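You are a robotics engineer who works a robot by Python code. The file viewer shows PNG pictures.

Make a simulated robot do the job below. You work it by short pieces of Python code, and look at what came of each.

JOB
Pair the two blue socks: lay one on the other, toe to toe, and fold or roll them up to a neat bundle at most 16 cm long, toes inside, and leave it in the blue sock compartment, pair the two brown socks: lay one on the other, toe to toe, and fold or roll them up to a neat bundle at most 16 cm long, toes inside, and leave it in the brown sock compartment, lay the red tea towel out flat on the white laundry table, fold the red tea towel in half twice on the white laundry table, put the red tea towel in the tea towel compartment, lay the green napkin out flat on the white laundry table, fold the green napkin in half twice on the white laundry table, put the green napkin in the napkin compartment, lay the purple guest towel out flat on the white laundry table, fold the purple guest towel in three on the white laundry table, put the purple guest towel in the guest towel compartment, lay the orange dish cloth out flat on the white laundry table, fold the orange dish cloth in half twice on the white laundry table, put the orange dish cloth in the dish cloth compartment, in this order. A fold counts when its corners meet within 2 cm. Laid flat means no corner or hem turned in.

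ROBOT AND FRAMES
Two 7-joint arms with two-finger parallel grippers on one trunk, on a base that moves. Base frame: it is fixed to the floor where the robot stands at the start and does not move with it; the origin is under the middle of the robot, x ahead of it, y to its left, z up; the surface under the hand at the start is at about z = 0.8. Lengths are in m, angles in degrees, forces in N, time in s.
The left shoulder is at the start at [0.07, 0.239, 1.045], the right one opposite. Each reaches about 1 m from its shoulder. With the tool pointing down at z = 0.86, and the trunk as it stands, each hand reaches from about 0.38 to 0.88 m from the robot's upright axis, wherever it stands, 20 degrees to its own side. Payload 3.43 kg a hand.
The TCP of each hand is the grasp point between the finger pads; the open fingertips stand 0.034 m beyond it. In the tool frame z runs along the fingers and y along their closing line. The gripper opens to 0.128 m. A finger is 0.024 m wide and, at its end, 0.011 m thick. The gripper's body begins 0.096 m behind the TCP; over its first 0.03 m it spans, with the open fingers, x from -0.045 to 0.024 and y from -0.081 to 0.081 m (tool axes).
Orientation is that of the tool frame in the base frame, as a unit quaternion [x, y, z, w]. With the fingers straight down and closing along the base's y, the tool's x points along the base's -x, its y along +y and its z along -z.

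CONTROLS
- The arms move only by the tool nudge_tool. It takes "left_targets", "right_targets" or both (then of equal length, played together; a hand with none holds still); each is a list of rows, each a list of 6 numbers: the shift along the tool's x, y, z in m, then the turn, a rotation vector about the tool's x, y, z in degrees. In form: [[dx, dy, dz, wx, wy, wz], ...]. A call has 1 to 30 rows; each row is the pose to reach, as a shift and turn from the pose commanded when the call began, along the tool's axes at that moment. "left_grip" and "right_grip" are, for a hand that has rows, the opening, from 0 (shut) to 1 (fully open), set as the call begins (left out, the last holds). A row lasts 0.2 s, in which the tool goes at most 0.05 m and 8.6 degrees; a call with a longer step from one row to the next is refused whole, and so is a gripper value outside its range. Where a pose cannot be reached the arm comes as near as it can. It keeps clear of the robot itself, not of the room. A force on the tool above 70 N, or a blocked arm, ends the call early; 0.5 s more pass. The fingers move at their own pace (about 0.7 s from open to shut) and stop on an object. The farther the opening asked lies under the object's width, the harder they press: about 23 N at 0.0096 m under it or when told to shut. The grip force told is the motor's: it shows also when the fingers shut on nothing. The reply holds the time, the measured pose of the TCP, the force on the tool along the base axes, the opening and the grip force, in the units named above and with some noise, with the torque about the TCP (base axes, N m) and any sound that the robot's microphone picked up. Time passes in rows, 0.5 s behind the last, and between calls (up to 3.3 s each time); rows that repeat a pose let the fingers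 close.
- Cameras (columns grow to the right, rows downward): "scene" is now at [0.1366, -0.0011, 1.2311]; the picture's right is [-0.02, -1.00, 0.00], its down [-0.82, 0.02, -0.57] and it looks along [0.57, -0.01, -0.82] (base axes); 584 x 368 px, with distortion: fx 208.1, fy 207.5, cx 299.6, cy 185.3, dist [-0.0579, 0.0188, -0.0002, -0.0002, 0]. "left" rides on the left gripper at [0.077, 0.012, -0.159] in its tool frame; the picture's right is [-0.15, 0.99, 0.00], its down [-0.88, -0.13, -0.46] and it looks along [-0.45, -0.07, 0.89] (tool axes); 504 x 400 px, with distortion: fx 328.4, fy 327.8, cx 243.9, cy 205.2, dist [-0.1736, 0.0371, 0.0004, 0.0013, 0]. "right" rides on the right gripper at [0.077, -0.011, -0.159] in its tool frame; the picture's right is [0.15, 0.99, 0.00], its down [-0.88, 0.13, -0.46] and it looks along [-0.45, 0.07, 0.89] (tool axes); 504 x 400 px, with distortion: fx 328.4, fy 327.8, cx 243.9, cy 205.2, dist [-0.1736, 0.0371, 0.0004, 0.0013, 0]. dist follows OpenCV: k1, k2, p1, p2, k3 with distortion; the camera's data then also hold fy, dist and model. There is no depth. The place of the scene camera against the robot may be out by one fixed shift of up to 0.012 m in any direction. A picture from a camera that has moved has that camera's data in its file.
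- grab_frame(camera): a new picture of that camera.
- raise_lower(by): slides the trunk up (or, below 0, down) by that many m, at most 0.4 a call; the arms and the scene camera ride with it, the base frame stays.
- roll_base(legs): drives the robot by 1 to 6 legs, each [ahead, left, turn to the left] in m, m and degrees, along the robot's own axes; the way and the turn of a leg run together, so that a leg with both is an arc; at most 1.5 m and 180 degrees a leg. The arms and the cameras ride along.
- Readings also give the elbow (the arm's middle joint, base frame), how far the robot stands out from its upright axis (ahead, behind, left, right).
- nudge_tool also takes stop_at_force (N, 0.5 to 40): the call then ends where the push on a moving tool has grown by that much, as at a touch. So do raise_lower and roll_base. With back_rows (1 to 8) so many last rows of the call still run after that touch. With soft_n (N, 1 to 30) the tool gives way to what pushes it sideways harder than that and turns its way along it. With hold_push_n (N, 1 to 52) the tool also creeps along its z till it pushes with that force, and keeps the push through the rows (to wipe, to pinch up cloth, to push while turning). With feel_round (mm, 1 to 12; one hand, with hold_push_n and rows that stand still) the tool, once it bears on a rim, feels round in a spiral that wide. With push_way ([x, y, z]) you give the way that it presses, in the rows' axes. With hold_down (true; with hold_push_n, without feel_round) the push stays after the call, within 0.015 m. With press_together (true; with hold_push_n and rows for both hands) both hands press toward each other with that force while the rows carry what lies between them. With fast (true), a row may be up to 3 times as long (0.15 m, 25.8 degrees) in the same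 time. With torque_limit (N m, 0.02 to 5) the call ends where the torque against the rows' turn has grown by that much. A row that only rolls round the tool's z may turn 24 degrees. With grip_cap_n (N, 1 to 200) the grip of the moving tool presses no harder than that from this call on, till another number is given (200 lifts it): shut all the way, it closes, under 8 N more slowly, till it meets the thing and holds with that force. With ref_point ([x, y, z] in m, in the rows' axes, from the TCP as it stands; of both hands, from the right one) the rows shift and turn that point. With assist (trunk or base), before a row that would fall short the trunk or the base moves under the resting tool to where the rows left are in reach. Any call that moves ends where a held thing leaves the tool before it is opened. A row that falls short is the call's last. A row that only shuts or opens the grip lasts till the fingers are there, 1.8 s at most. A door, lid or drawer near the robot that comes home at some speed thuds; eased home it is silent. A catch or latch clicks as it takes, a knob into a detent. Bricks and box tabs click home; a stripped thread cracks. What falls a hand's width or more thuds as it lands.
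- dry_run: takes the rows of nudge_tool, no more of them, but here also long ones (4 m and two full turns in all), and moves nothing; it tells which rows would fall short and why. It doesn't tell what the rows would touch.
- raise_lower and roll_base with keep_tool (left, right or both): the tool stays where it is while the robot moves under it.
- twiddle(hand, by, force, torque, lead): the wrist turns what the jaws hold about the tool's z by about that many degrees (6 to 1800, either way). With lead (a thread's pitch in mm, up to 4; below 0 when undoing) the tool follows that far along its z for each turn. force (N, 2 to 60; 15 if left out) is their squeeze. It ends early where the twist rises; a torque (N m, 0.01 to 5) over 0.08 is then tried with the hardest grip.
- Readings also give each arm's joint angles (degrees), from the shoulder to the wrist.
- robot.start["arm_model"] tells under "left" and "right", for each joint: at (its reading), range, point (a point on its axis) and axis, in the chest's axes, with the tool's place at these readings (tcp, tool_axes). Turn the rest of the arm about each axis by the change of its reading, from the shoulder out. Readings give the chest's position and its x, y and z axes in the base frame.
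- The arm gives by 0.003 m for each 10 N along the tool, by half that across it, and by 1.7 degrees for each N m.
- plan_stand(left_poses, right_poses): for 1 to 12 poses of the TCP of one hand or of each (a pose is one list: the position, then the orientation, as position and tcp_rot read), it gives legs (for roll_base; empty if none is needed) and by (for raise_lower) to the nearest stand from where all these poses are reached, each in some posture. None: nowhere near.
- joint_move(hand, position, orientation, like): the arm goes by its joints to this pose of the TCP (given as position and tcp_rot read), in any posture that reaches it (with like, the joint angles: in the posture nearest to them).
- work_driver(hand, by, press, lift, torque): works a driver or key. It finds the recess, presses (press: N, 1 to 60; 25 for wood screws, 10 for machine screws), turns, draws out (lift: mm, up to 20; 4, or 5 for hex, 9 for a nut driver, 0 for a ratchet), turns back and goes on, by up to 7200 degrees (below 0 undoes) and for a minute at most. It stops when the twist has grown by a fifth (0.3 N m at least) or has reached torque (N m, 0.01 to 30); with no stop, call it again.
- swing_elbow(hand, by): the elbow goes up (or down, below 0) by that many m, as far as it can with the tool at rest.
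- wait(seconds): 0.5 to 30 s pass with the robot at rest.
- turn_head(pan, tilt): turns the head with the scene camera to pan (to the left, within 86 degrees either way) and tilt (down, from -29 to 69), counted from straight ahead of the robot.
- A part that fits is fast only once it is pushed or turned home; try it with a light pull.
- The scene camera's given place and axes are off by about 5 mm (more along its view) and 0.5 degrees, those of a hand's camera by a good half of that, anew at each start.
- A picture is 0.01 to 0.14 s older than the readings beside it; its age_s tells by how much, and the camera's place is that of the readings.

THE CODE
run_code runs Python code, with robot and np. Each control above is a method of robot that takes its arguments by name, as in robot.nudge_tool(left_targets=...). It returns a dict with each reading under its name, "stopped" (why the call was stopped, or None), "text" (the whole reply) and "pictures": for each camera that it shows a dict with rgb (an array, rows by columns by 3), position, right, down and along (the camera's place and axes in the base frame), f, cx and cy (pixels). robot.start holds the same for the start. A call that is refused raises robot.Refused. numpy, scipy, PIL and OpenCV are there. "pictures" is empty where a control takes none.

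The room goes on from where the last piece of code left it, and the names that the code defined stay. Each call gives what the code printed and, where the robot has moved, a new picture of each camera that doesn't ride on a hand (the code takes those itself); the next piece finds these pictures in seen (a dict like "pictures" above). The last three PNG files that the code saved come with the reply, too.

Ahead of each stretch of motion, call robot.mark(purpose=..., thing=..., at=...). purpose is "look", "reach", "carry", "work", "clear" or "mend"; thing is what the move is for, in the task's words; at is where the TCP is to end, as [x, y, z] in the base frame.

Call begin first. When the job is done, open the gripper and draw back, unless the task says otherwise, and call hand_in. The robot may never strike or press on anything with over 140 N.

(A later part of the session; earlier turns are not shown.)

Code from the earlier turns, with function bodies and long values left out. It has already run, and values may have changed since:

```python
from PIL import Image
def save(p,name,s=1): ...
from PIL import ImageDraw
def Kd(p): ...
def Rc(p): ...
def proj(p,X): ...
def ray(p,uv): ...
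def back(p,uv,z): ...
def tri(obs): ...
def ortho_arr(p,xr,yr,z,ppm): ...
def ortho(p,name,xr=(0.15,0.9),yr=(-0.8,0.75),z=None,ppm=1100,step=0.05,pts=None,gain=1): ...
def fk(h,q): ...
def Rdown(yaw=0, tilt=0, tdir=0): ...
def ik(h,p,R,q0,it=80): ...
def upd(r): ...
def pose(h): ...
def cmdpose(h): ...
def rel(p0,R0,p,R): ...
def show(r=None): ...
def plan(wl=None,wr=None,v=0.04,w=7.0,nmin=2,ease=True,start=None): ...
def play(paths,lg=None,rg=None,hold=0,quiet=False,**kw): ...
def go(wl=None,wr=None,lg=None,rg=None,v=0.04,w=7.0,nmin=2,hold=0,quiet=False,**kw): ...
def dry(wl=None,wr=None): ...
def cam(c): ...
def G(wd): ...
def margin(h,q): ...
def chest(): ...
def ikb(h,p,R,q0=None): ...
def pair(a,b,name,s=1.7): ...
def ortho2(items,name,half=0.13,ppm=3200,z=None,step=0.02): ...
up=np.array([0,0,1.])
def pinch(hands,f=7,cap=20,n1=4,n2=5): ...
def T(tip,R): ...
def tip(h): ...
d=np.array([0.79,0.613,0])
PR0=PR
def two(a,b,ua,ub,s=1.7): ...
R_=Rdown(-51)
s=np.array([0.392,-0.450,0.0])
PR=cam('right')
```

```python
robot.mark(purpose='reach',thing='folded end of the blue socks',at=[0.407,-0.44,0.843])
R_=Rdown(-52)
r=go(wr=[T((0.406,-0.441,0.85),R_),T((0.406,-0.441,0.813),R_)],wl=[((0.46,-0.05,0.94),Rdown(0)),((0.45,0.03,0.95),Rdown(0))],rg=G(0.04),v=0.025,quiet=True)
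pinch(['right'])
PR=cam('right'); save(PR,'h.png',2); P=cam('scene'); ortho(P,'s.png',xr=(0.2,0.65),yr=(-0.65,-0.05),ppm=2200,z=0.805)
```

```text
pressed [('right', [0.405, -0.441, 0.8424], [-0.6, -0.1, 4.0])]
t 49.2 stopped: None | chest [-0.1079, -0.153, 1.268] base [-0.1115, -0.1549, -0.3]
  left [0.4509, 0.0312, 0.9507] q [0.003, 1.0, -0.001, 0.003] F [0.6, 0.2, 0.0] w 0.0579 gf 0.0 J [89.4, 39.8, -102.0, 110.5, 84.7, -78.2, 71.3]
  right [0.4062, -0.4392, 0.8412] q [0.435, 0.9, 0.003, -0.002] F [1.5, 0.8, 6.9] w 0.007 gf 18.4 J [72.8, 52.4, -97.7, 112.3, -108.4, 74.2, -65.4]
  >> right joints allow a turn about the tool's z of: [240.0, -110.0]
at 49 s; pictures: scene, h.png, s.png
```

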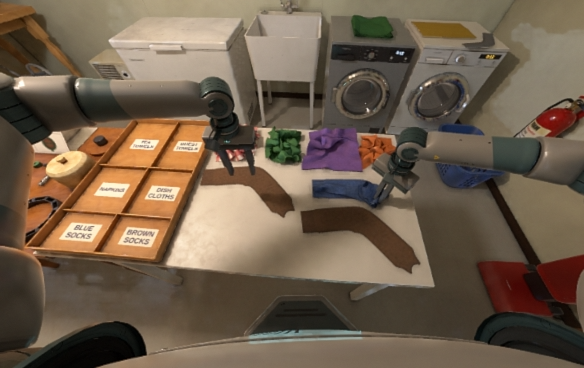

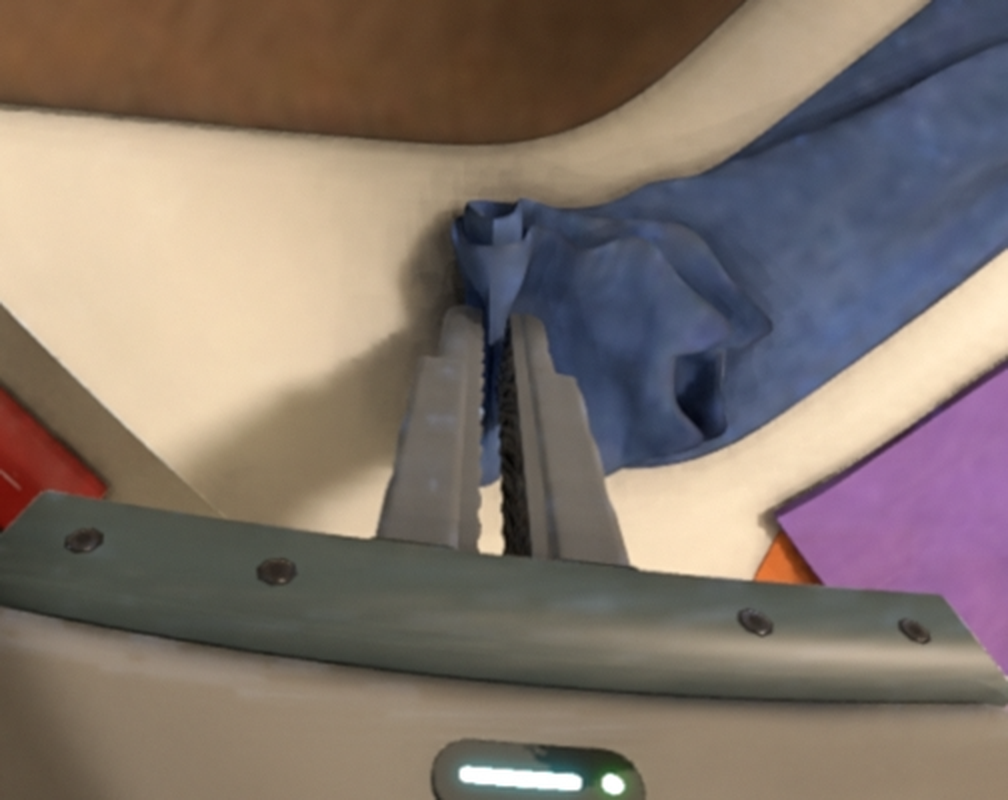

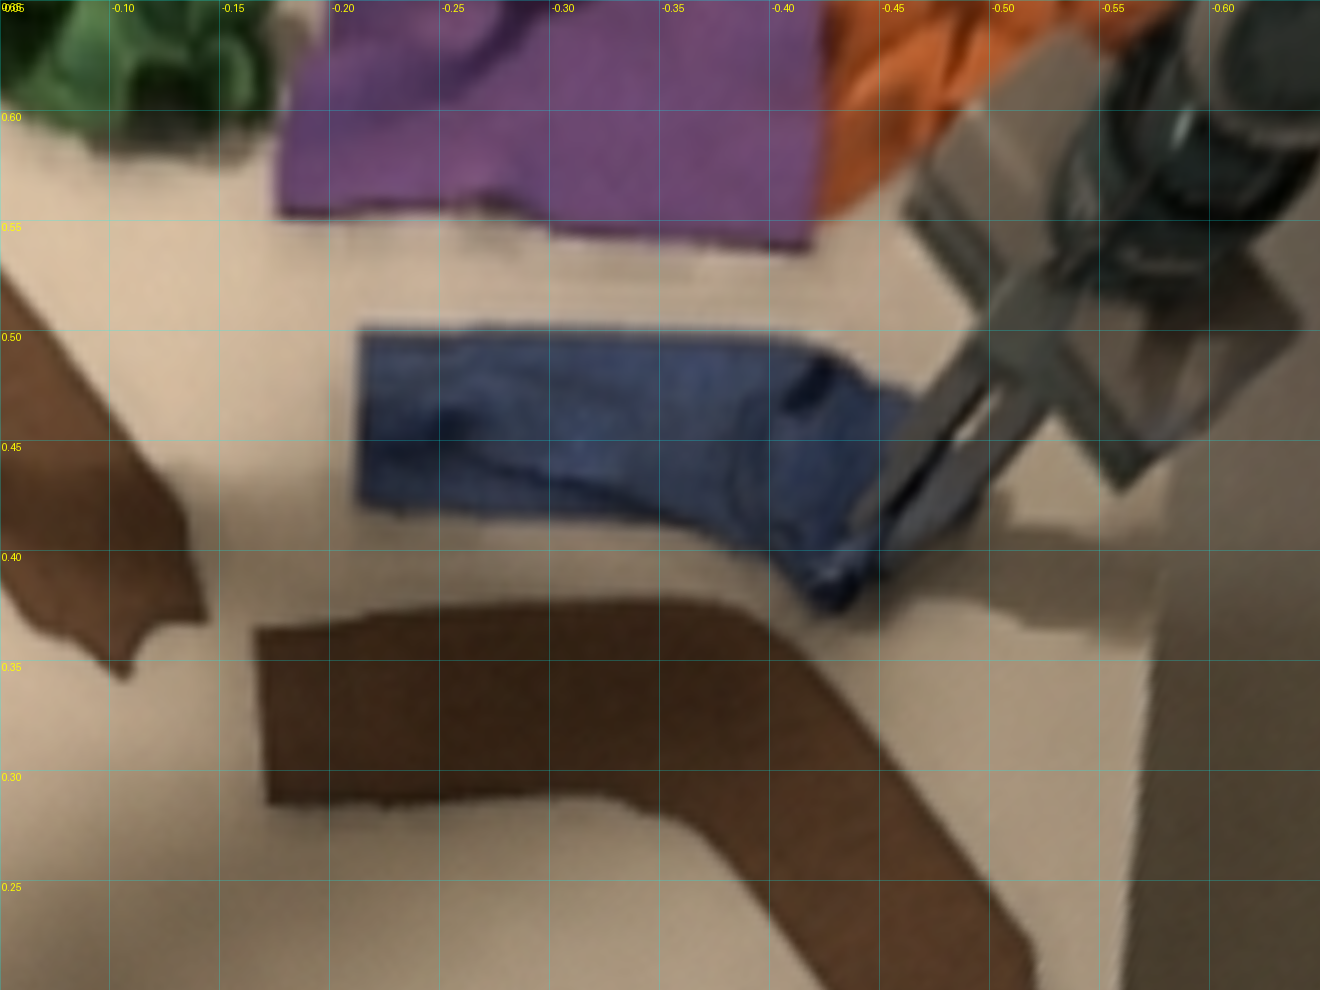

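```python
robot.mark(purpose='work',thing='roll the blue socks up, toes inside',at=[0.456,-0.305,0.857])
W=[T((0.414,-0.432,0.84),Rdown(-48,5,225)),T((0.437,-0.40,0.866),Rdown(-32,15,240)),T((0.451,-0.358,0.858),Rdown(-14,28,258)),T((0.456,-0.327,0.832),Rdown(-2,38,268))]
rr=dry(wr=W)
if 'short' not in rr['text']:
    r=go(wr=W,v=0.018,w=6)
    PR=cam('right'); save(PR,'h.png',2); P=cam('scene'); ortho(P,'s.png',xr=(0.2,0.65),yr=(-0.65,-0.05),ppm=2200,z=0.805)
```

```text
every row is in reach
t 53.0 stopped: None | chest [-0.1059, -0.1511, 1.2697] base [-0.1115, -0.1549, -0.3]
  left [0.4502, 0.0326, 0.9488] q [0.003, 1.0, -0.001, 0.003] F [-0.1, 0.4, 0.3] w 0.0579 gf 0.1 J [89.3, 39.9, -102.1, 110.6, 84.4, -78.1, 71.4]
  right [0.4573, -0.3077, 0.8584] q [0.02, 0.945, -0.326, -0.008] F [0.3, 1.0, 0.6] w 0.0066 gf 20.1 J [82.3, 11.7, -114.8, 88.7, -102.5, 101.4, -96.6]
  >> right joints allow a turn about the tool's z of: [270.0, -70.0]
at 54 s; pictures: scene, h.png, s.png
```

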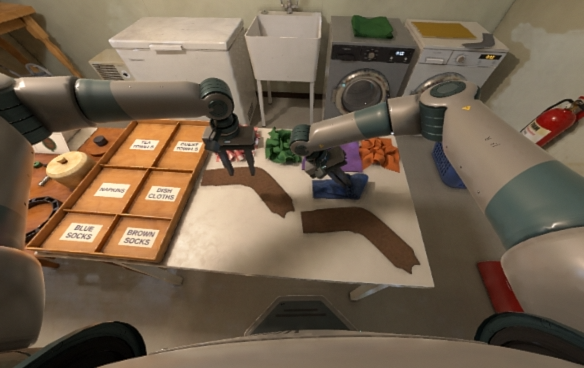

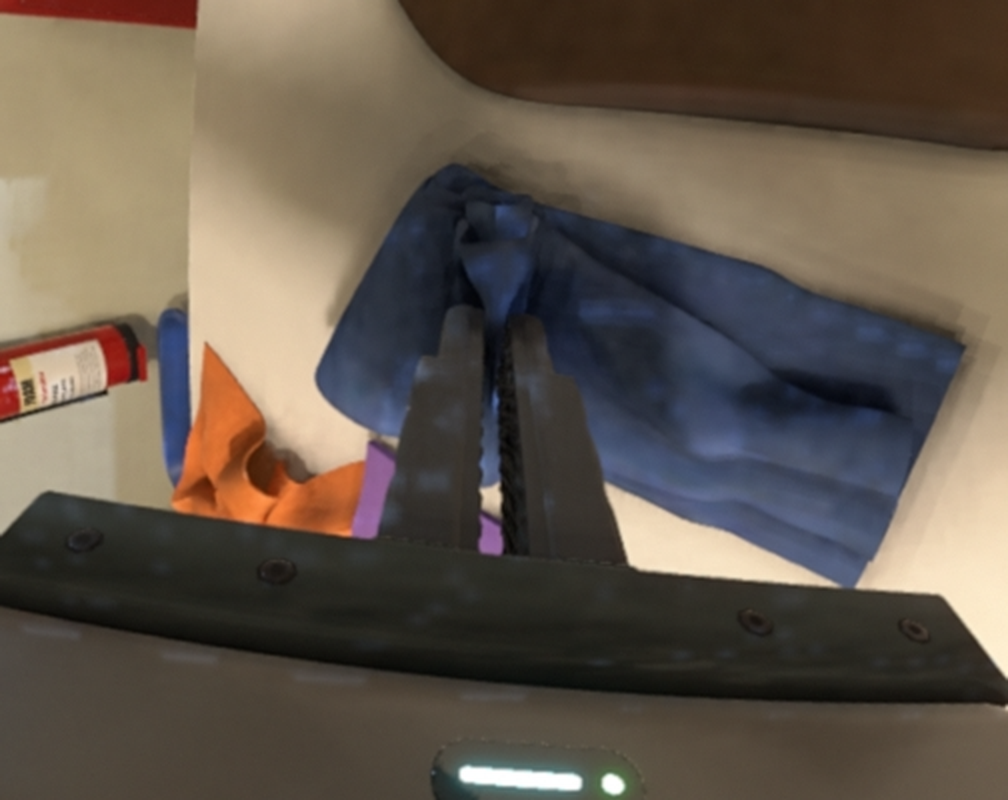

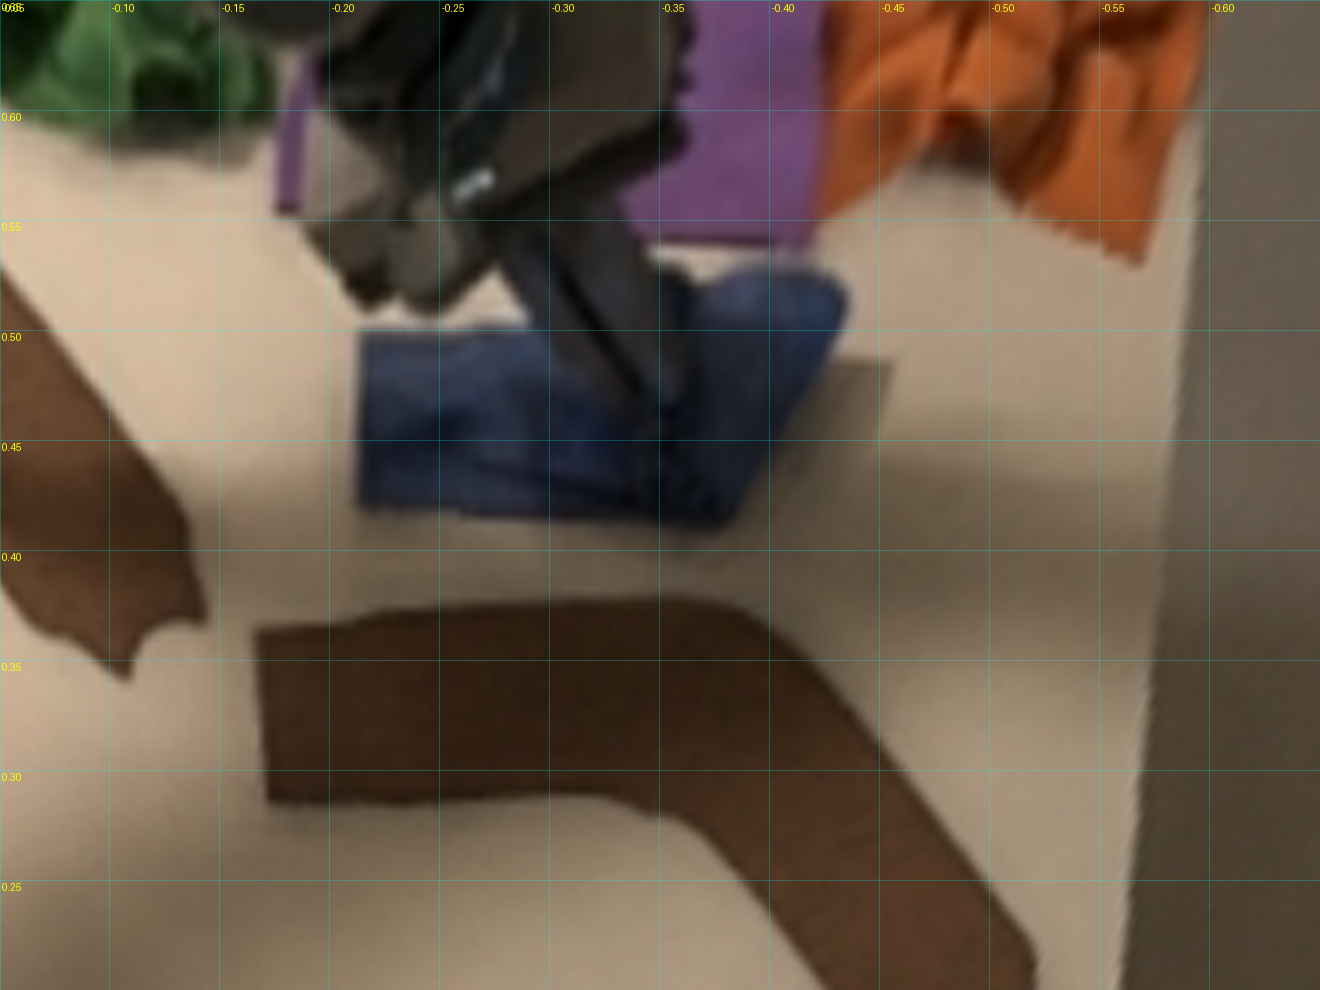

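```python
r=go(wr=[T((0.456,-0.316,0.823),Rdown(-2,40,268))],v=0.01,quiet=True)
robot.mark(purpose='clear',thing='blue socks',at=[0.456,-0.23,0.92])
pr,Rr=pose('right')
pth=plan(wr=[(pr-Rr[:,2]*0.04,Rr),((0.457,-0.235,0.92),Rdown(-2))],v=0.022)
pth['right']=[(pr+[0,0,0.003],Rr)]*2+pth['right']
r=play(pth,rg=G(0.035))
PR=cam('right'); save(PR,'h.png',2); ortho2([(PR,(0.455,-0.30))],'o.png',z=0.81)
```

```text
t 57.5 stopped: None | chest [-0.1069, -0.1534, 1.2675] base [-0.1115, -0.1549, -0.3]
  left [0.4518, 0.0318, 0.9485] q [0.003, 1.0, -0.001, 0.003] F [-0.7, -0.2, -0.5] w 0.0579 gf 0.0 J [89.5, 39.9, -102.0, 110.7, 84.7, -78.3, 71.4]
  right [0.4576, -0.2353, 0.9202] q [0.018, 1.0, -0.001, 0.0] F [0.3, 0.4, -0.1] w 0.0344 gf 0.1 J [85.0, 25.6, -100.2, 103.2, -97.6, 79.1, -99.5]
  >> right joints allow a turn about the tool's z of: [280.0, -70.0]
at 58 s; pictures: scene, h.png, o.png
```

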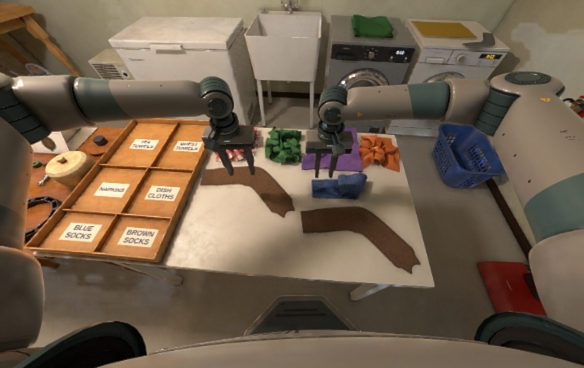

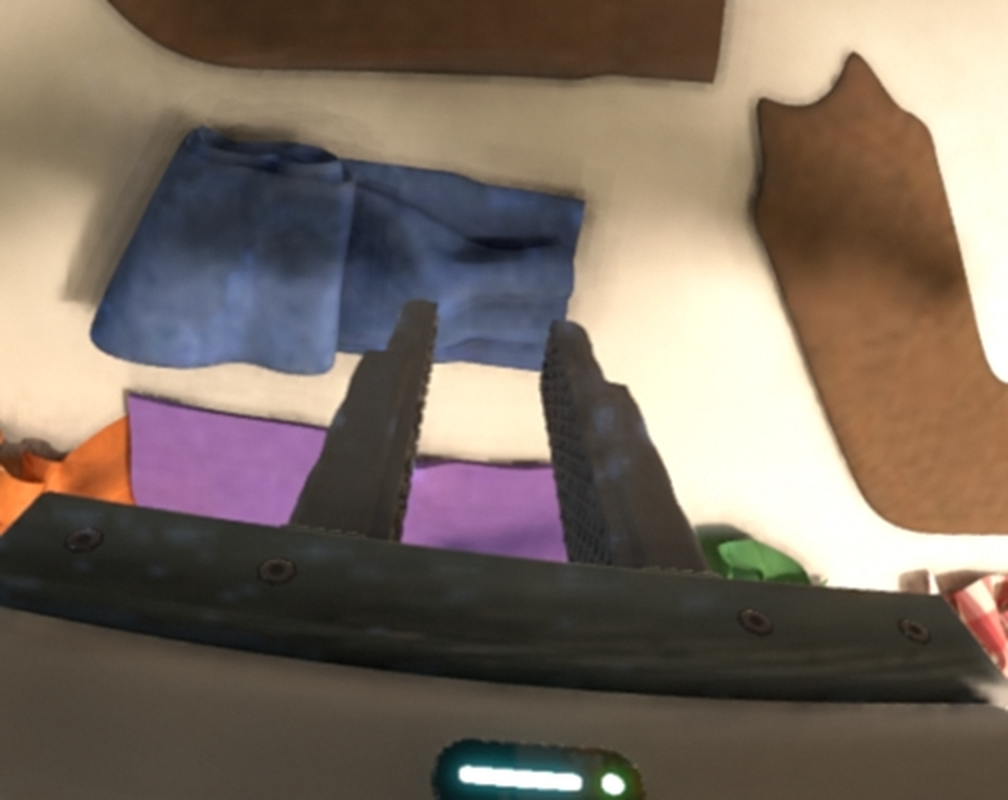

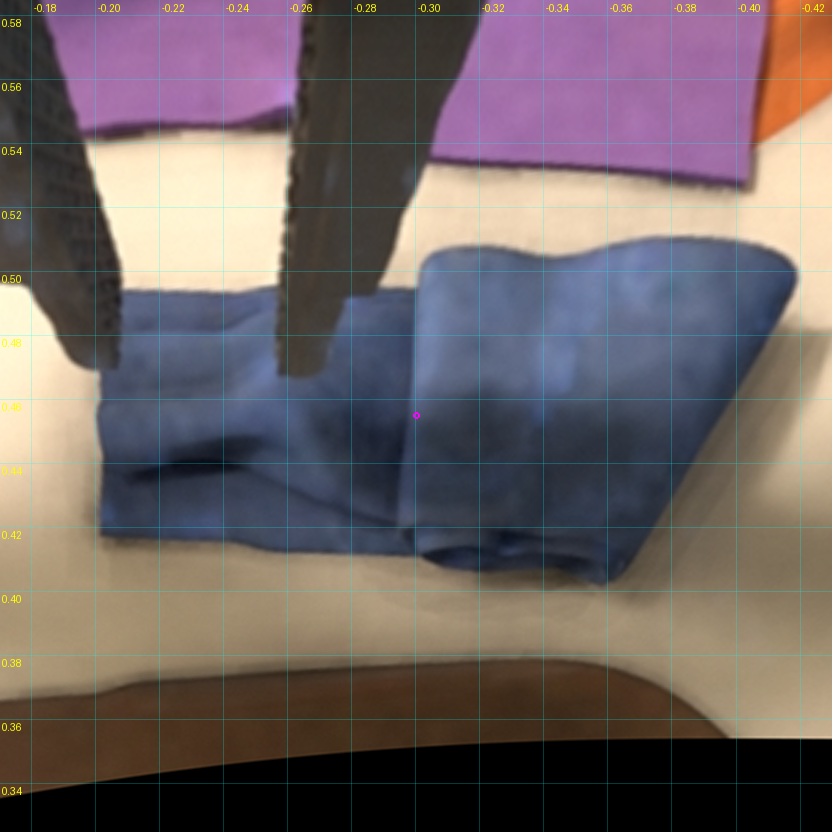

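```python
robot.mark(purpose='reach',thing='cuffs of the blue socks',at=[0.456,-0.216,0.838])
R_=Rdown(-2)
r=go(wr=[T((0.456,-0.216,0.84),R_),T((0.456,-0.216,0.808),R_)],v=0.025,quiet=True)
pinch(['right'])
PR=cam('right'); save(PR,'h.png',2)
```

```text
pressed [('right', [0.4552, -0.2159, 0.839], [-1.2, -0.2, 5.9])]
t 62.2 stopped: None | chest [-0.1077, -0.1527, 1.2672] base [-0.1115, -0.1549, -0.3]
  left [0.4516, 0.032, 0.9486] q [0.003, 1.0, -0.001, 0.003] F [-0.2, 0.9, -0.4] w 0.0579 gf 0.1 J [89.5, 39.9, -102.0, 110.6, 84.7, -78.3, 71.3]
  right [0.4555, -0.2171, 0.84] q [0.02, 1.0, 0.002, 0.003] F [-0.8, -1.1, 6.8] w 0.004 gf 23.3 J [78.1, 22.0, -103.0, 97.4, -104.3, 74.1, -99.3]
  >> right joints allow a turn about the tool's z of: [300.0, -70.0]
at 62 s; pictures: scene, h.png
```

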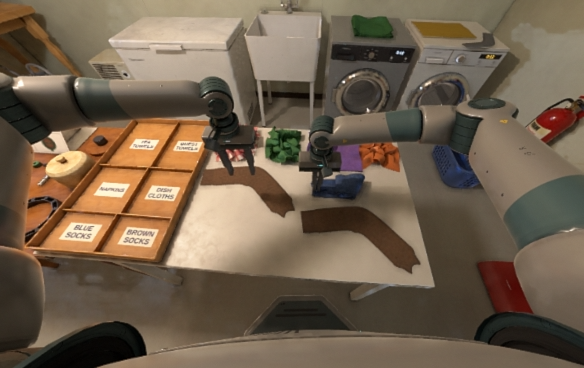

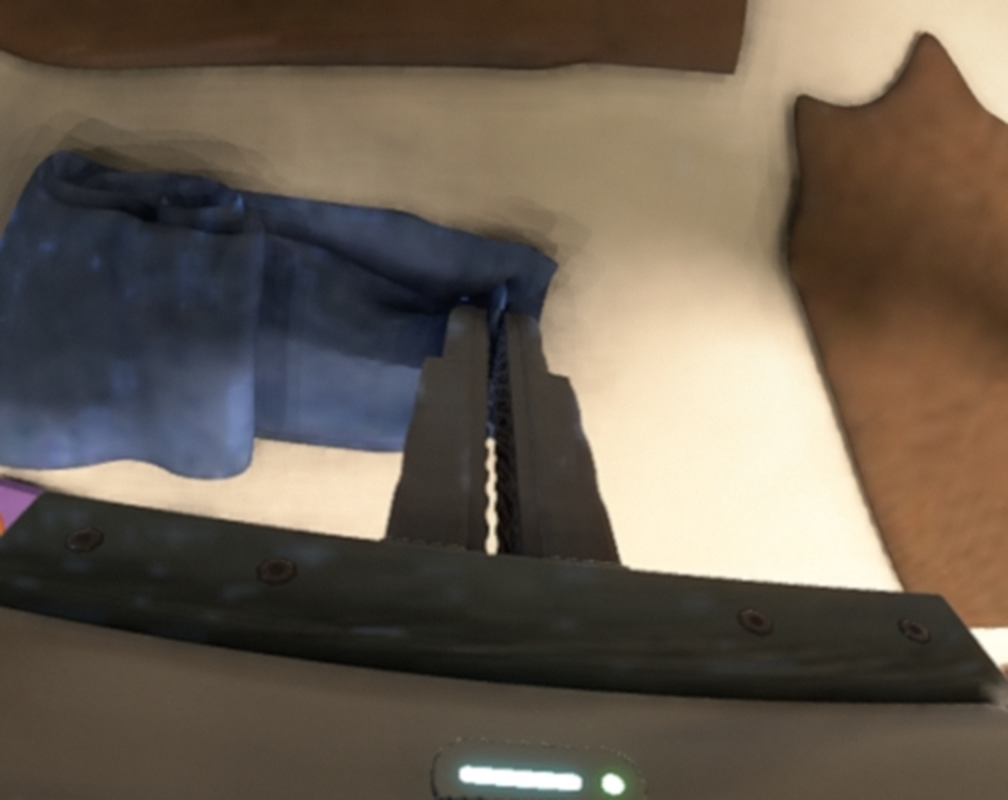

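```python
robot.mark(purpose='work',thing='fold the cuffs of the blue socks over',at=[0.456,-0.34,0.87])
r=go(wr=[T((0.456,-0.226,0.835),Rdown(-2,5,88))],v=0.015,quiet=True); show(r)
PR=cam('right'); save(PR,'h.png',2); P=cam('scene'); ortho(P,'s.png',xr=(0.3,0.6),yr=(-0.5,-0.1),ppm=2500,z=0.805,gain=1.5)
```

```text
t 64.0 stopped: None | chest [-0.1061, -0.153, 1.2666] base [-0.1115, -0.1549, -0.3]
  left [0.4519, 0.0321, 0.9485] q [0.003, 1.0, -0.001, 0.003] F [-0.4, 0.4, 0.4] w 0.0579 gf 0.1 J [89.5, 39.9, -102.0, 110.6, 84.7, -78.3, 71.4]
  right [0.4557, -0.2283, 0.8681] q [0.016, 0.999, 0.042, 0.0] F [0.4, 0.0, -0.2] w 0.0038 gf 22.9 J [79.3, 26.8, -100.5, 101.4, -101.8, 72.3, -101.7]
  >> right joints allow a turn about the tool's z of: [290.0, -70.0]
at 64 s; pictures: scene, h.png, s.png
```

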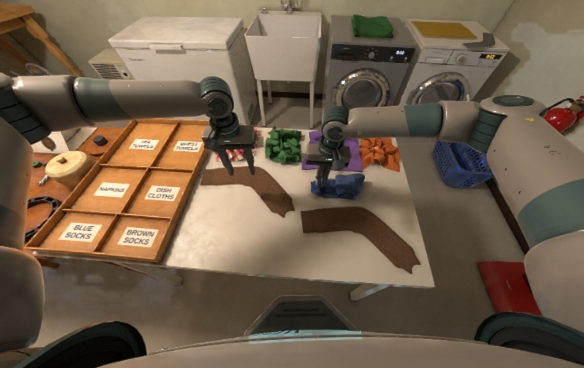

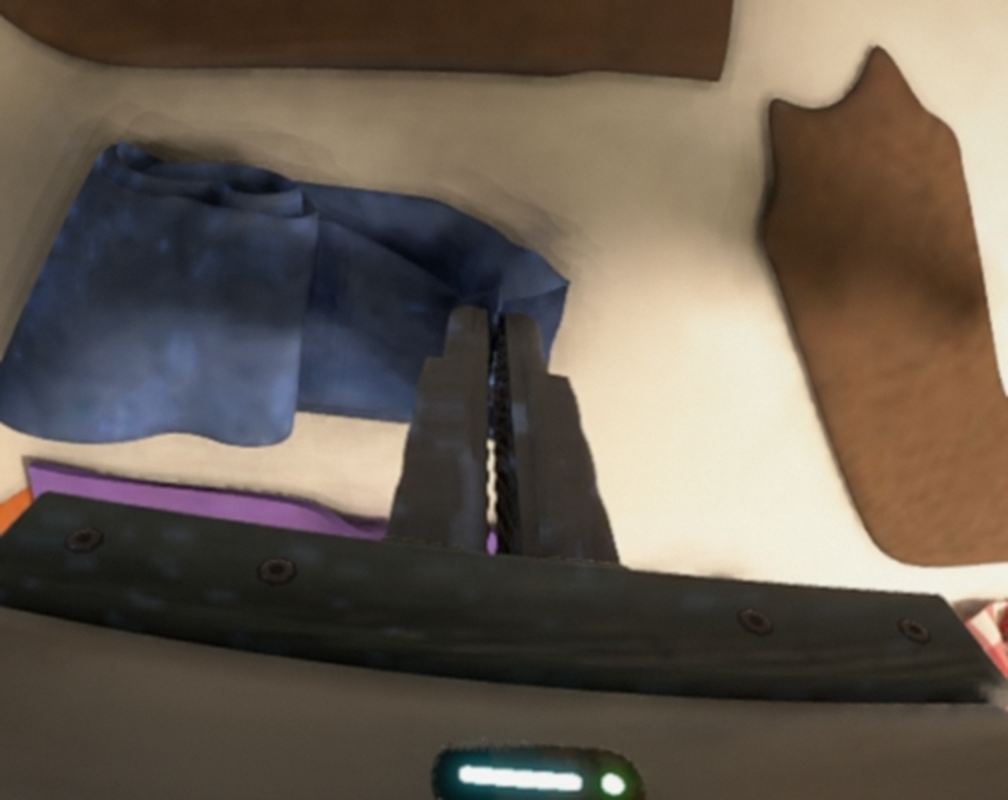

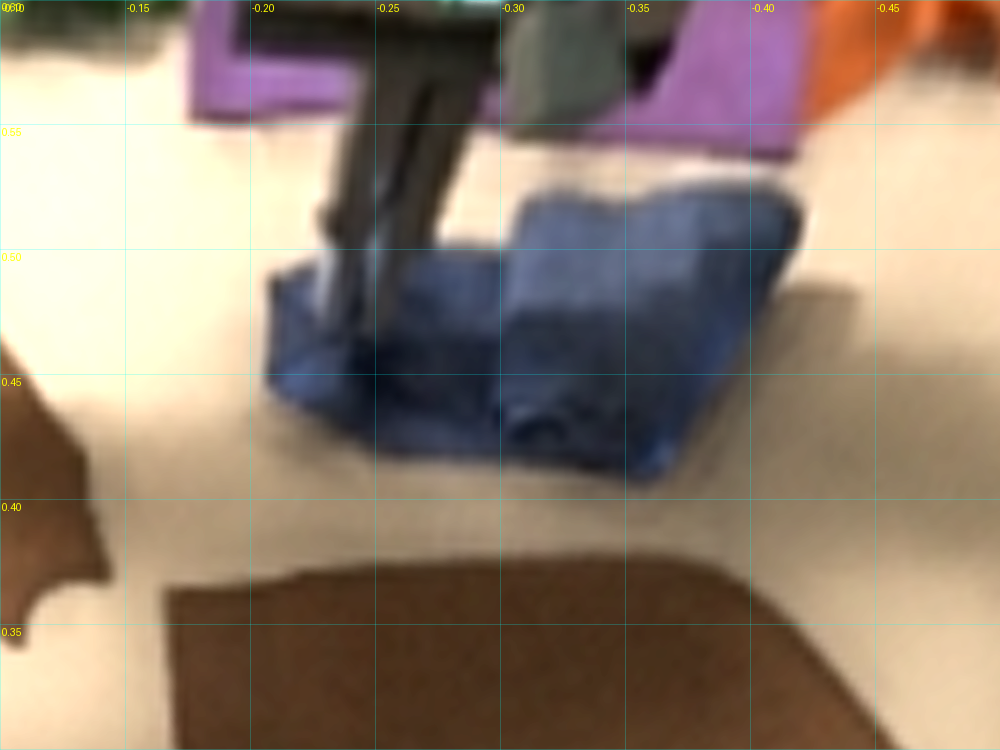

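```python
W=[T((0.456,-0.25,0.860),Rdown(-2,14,88)),T((0.456,-0.288,0.863),Rdown(-2,26,88)),T((0.456,-0.318,0.846),Rdown(-2,35,88))]
r=go(wr=W,v=0.015,w=6)
PR=cam('right'); save(PR,'h.png',2); P=cam('scene'); ortho(P,'s.png',xr=(0.3,0.6),yr=(-0.5,-0.1),ppm=2500,z=0.805,gain=1.5)
```

```text
t 67.1 stopped: None | chest [-0.1073, -0.1537, 1.2701] base [-0.1115, -0.1549, -0.3]
  left [0.4519, 0.0313, 0.9485] q [0.003, 1.0, -0.001, 0.003] F [0.5, 0.2, 0.0] w 0.0579 gf 0.1 J [89.2, 39.8, -102.1, 110.5, 84.4, -78.1, 71.3]
  right [0.4544, -0.3358, 0.8749] q [0.015, 0.953, 0.301, 0.005] F [0.5, 0.7, -0.1] w 0.004 gf 23.1 J [67.1, 51.6, -89.2, 102.2, -81.9, 49.7, -138.1]
  >> right joints allow a turn about the tool's z of: [350.0, -30.0]
at 68 s; pictures: scene, h.png, s.png
```

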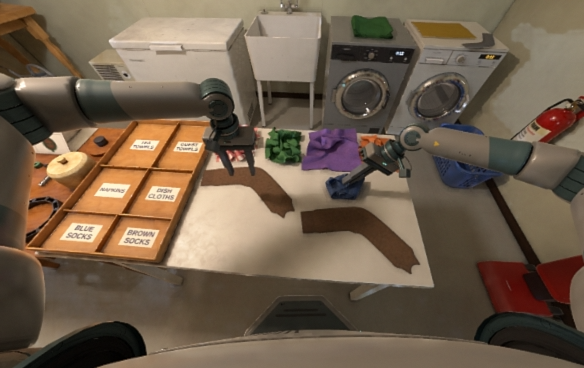

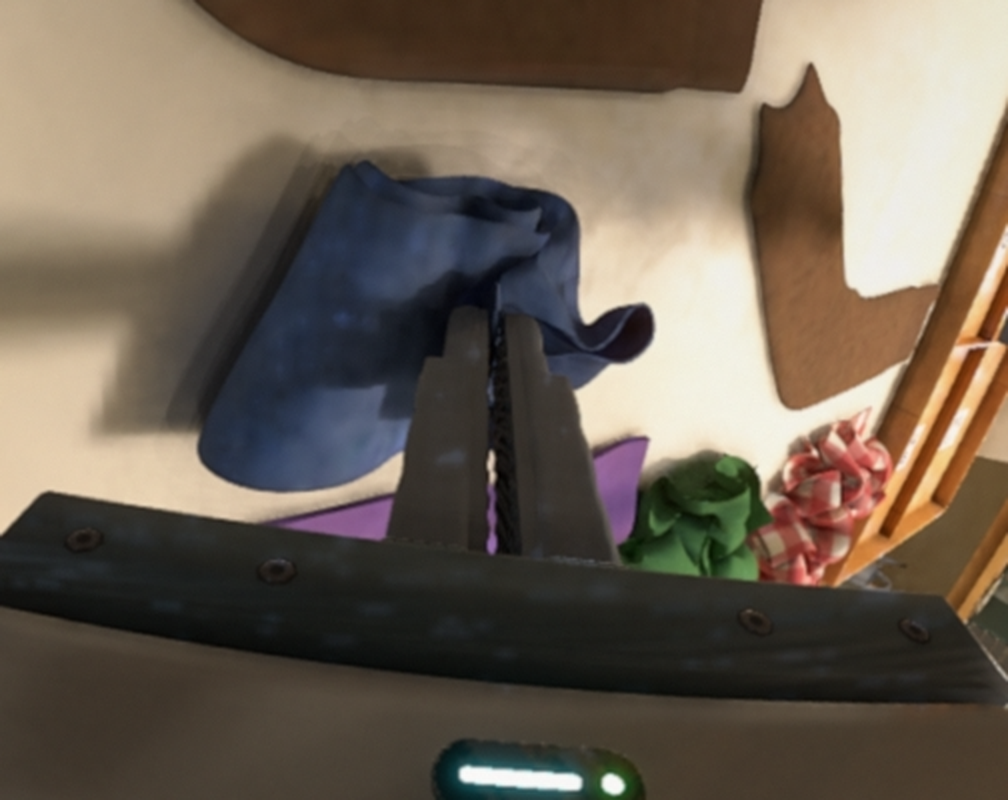

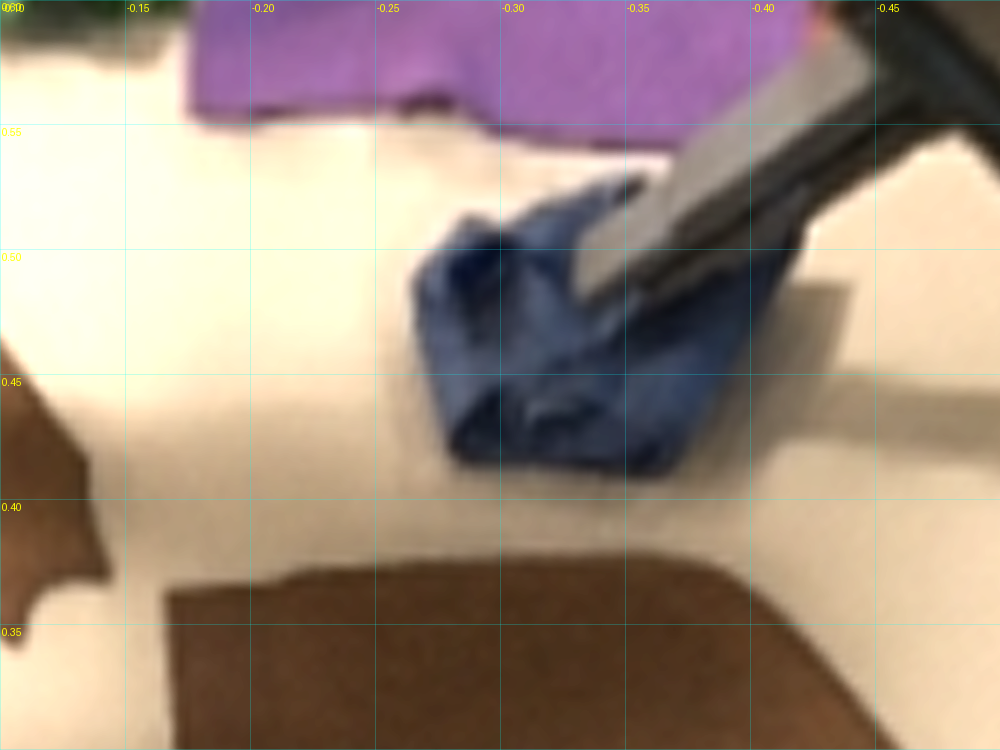

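```python
r=go(wr=[T((0.458,-0.337,0.838),Rdown(-2,35,88))],v=0.012,quiet=True); show(r)
PR=cam('right'); save(PR,'h.png',2); P=cam('scene'); ortho(P,'s.png',xr=(0.3,0.6),yr=(-0.5,-0.1),ppm=2500,z=0.82,gain=1.5)
```

```text
t 68.6 stopped: None | chest [-0.1075, -0.1539, 1.2701] base [-0.1115, -0.1549, -0.3]
  left [0.4513, 0.0306, 0.9504] q [0.003, 1.0, -0.001, 0.003] F [0.3, 1.0, 0.5] w 0.0579 gf 0.1 J [89.2, 39.8, -102.1, 110.4, 84.4, -78.0, 71.3]
  right [0.4579, -0.3557, 0.8646] q [0.02, 0.953, 0.302, 0.005] F [0.2, -0.7, -0.3] w 0.0039 gf 23.2 J [65.8, 53.0, -88.5, 100.5, -80.2, 49.9, -141.7]
  >> right joints allow a turn about the tool's z of: [350.0, -30.0]
at 69 s; pictures: scene, h.png, s.png
```

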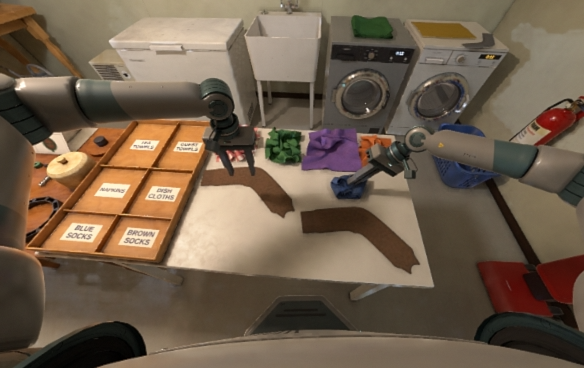

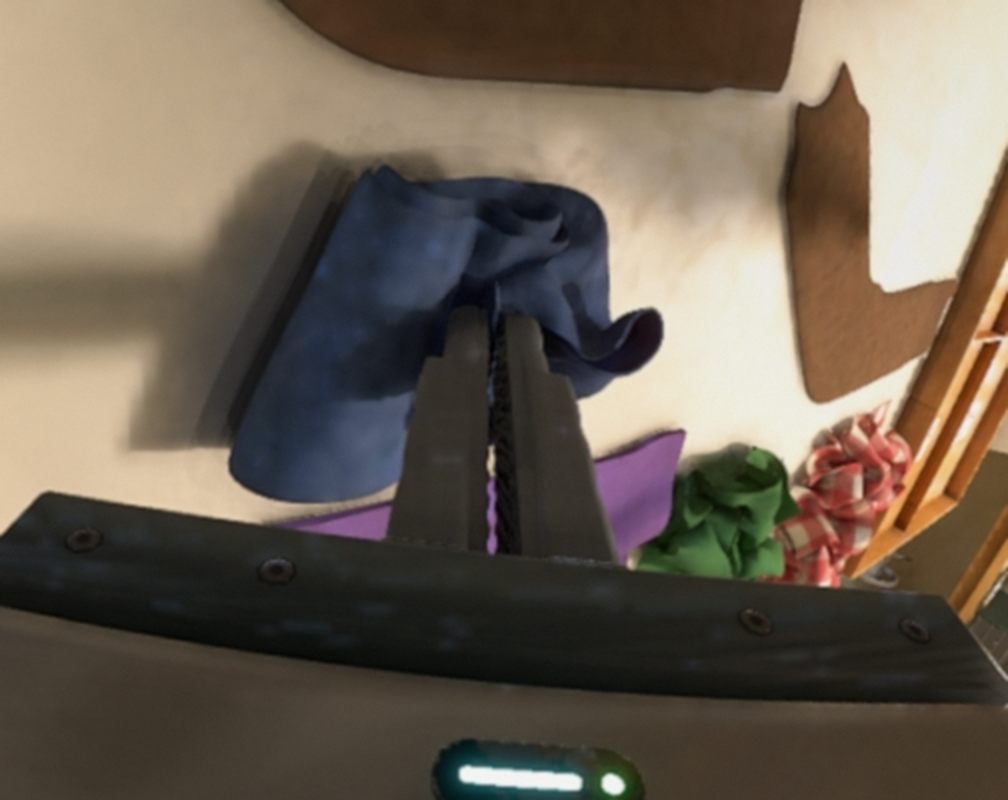

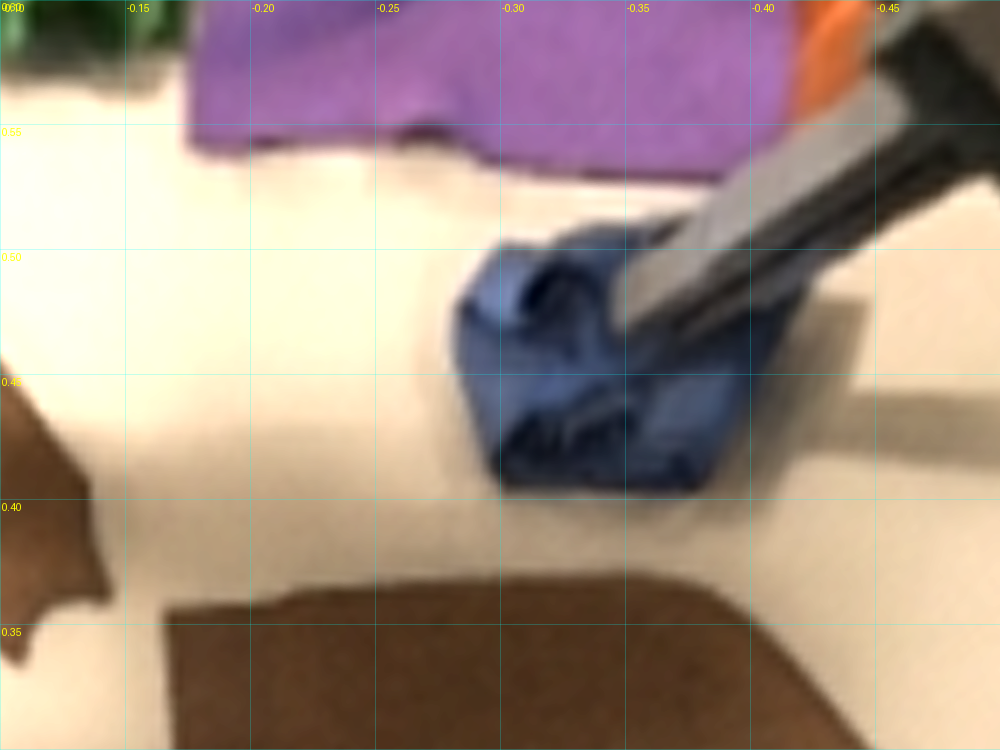

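```python
robot.mark(purpose='clear',thing='blue socks',at=[0.45,-0.40,0.94])
pr,Rr=pose('right')
pth=plan(wr=[(pr+[0,-0.03,0.012],Rr),((0.45,-0.39,0.945),Rdown(-2,10,88))],v=0.02)
pth['right']=[(pr+[0,0,0.002],Rr)]*2+pth['right']
r=play(pth,rg=G(0.022))
PR=cam('right'); save(PR,'h.png',2); P=cam('scene'); ortho(P,'s.png',xr=(0.3,0.6),yr=(-0.5,-0.1),ppm=2500,z=0.82,gain=1.5)
```

```text
t 70.8 stopped: None | chest [-0.1085, -0.1544, 1.2695] base [-0.1115, -0.1549, -0.3]
  left [0.4515, 0.0307, 0.9504] q [0.003, 1.0, -0.001, 0.003] F [-1.2, -0.1, 0.0] w 0.0579 gf 0.1 J [89.3, 39.8, -102.1, 110.5, 84.5, -78.1, 71.3]
  right [0.4515, -0.3916, 0.9454] q [0.018, 0.996, 0.087, 0.005] F [0.0, 0.3, -0.8] w 0.0219 gf 0.0 J [82.8, 50.6, -94.4, 110.2, -93.5, 73.2, -118.9]
  >> right joints allow a turn about the tool's z of: [290.0, -50.0]
at 71 s; pictures: scene, h.png, s.png
```

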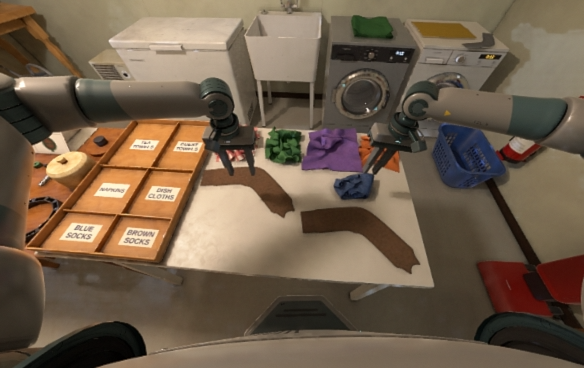

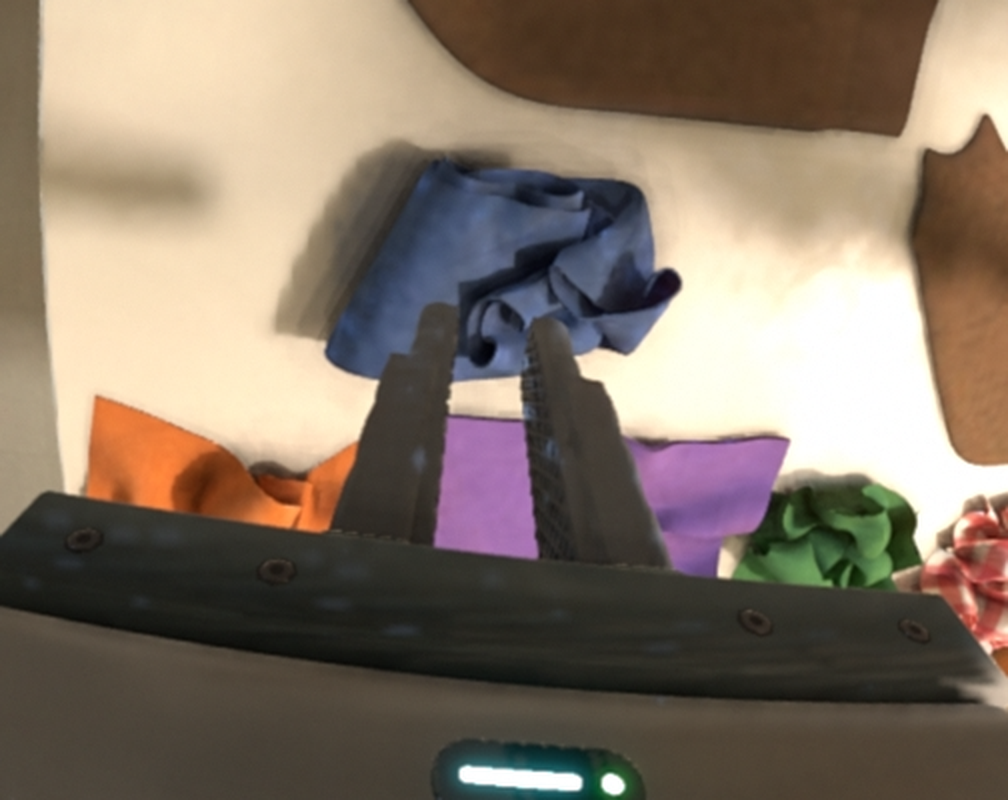

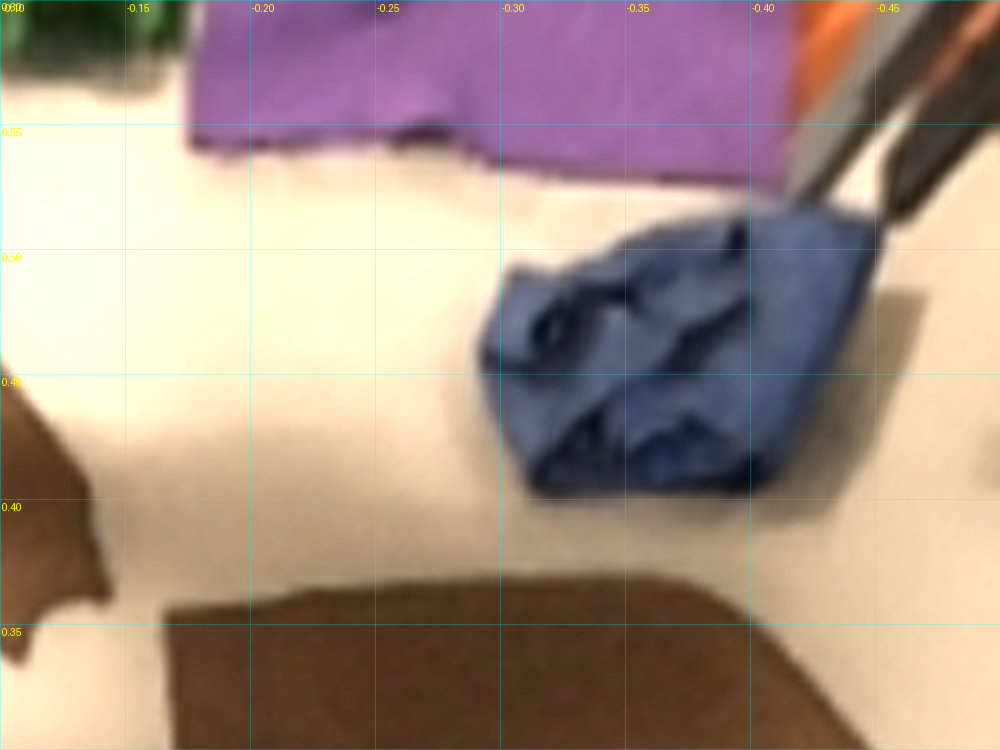

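```python
PL=cam('left')
def crop(p,X,name,r=45,s=8):
    uv=proj(p,X)[0]; u0=int(max(0,uv[0]-r)); v0=int(max(0,uv[1]-r)); a=p['rgb'][v0:v0+2*r,u0:u0+2*r]
    im=Image.fromarray(np.clip(a.astype(float)*1.5,0,255).astype(np.uint8)).resize((a.shape[1]*s,a.shape[0]*s),Image.BICUBIC); d=ImageDraw.Draw(im,'RGBA')
    st=10 if s>=6 else 20
    for u in range((u0//st+1)*st,u0+a.shape[1],st): d.line([((u-u0+.5)*s,0),((u-u0+.5)*s,im.height)],fill=(0,255,255,50)); d.text(((u-u0+.5)*s+2,2),str(u),fill=(255,255,0))
    for v in range((v0//st+1)*st,v0+a.shape[0],st): d.line([(0,(v-v0+.5)*s),(im.width,(v-v0+.5)*s)],fill=(0,255,255,50)); d.text((2,(v-v0+.5)*s+2),str(v),fill=(255,255,0))
    im.save(name)
crop(P,(0.455,-0.36,0.82),'a.png',35,12); crop(PR,(0.455,-0.35,0.82),'b.png',110,4)
```

```text
at 71 s; pictures: a.png, b.png
```

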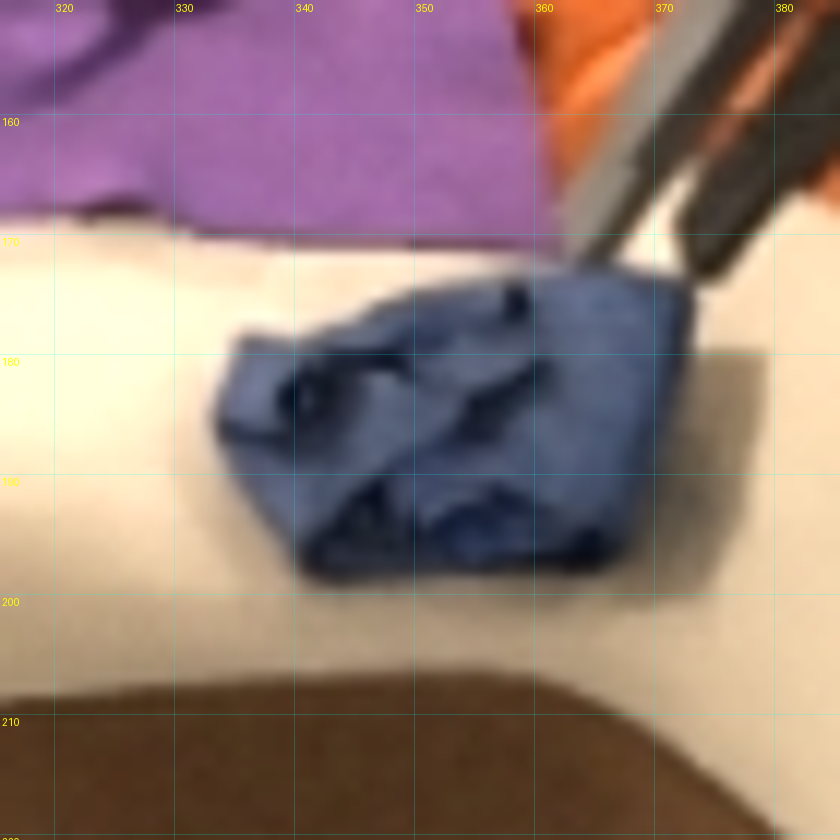

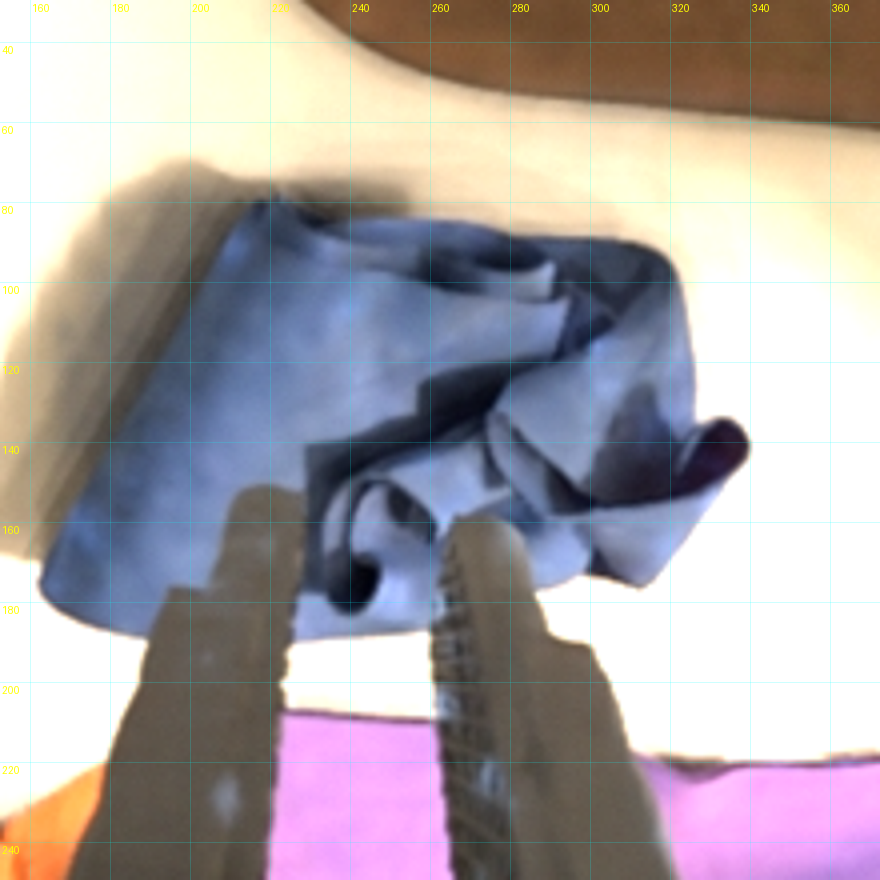

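```python
for uv in((338,142),(276,133),(312,175),(300,157),(240,175),(165,175),(320,97)):
    print(uv,[np.round(back(PR,[uv],z)[0][:2],3).tolist() for z in(0.81,0.83,0.85,0.87)],[np.round(proj(P,back(PR,[uv],z))[0],0).tolist() for z in(0.81,0.83,0.85,0.87)])
```

```text
(338, 142) [[0.454, -0.271], [0.449, -0.282], [0.443, -0.292], [0.437, -0.303]] [[328.0, 189.0], [331.0, 187.0], [335.0, 185.0], [339.0, 183.0]]
(276, 133) [[0.45, -0.336], [0.445, -0.343], [0.439, -0.349], [0.434, -0.355]] [[345.0, 189.0], [348.0, 187.0], [351.0, 185.0], [354.0, 183.0]]
(312, 175) [[0.491, -0.291], [0.483, -0.3], [0.475, -0.31], [0.467, -0.319]] [[332.0, 180.0], [335.0, 179.0], [339.0, 178.0], [343.0, 176.0]]
(300, 157) [[0.473, -0.308], [0.466, -0.316], [0.459, -0.324], [0.452, -0.333]] [[337.0, 184.0], [340.0, 183.0], [344.0, 181.0], [347.0, 179.0]]
(240, 175) [[0.495, -0.366], [0.486, -0.37], [0.478, -0.375], [0.469, -0.379]] [[351.0, 179.0], [354.0, 178.0], [356.0, 177.0], [359.0, 175.0]]
(165, 175) [[0.497, -0.438], [0.488, -0.437], [0.48, -0.437], [0.471, -0.436]] [[369.0, 179.0], [371.0, 177.0], [373.0, 176.0], [375.0, 174.0]]
(320, 97) [[0.412, -0.3], [0.41, -0.308], [0.407, -0.317], [0.404, -0.326]] [[337.0, 198.0], [340.0, 196.0], [344.0, 193.0], [347.0, 191.0]]
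at 71 s; pictures: none, as the robot has not moved
```

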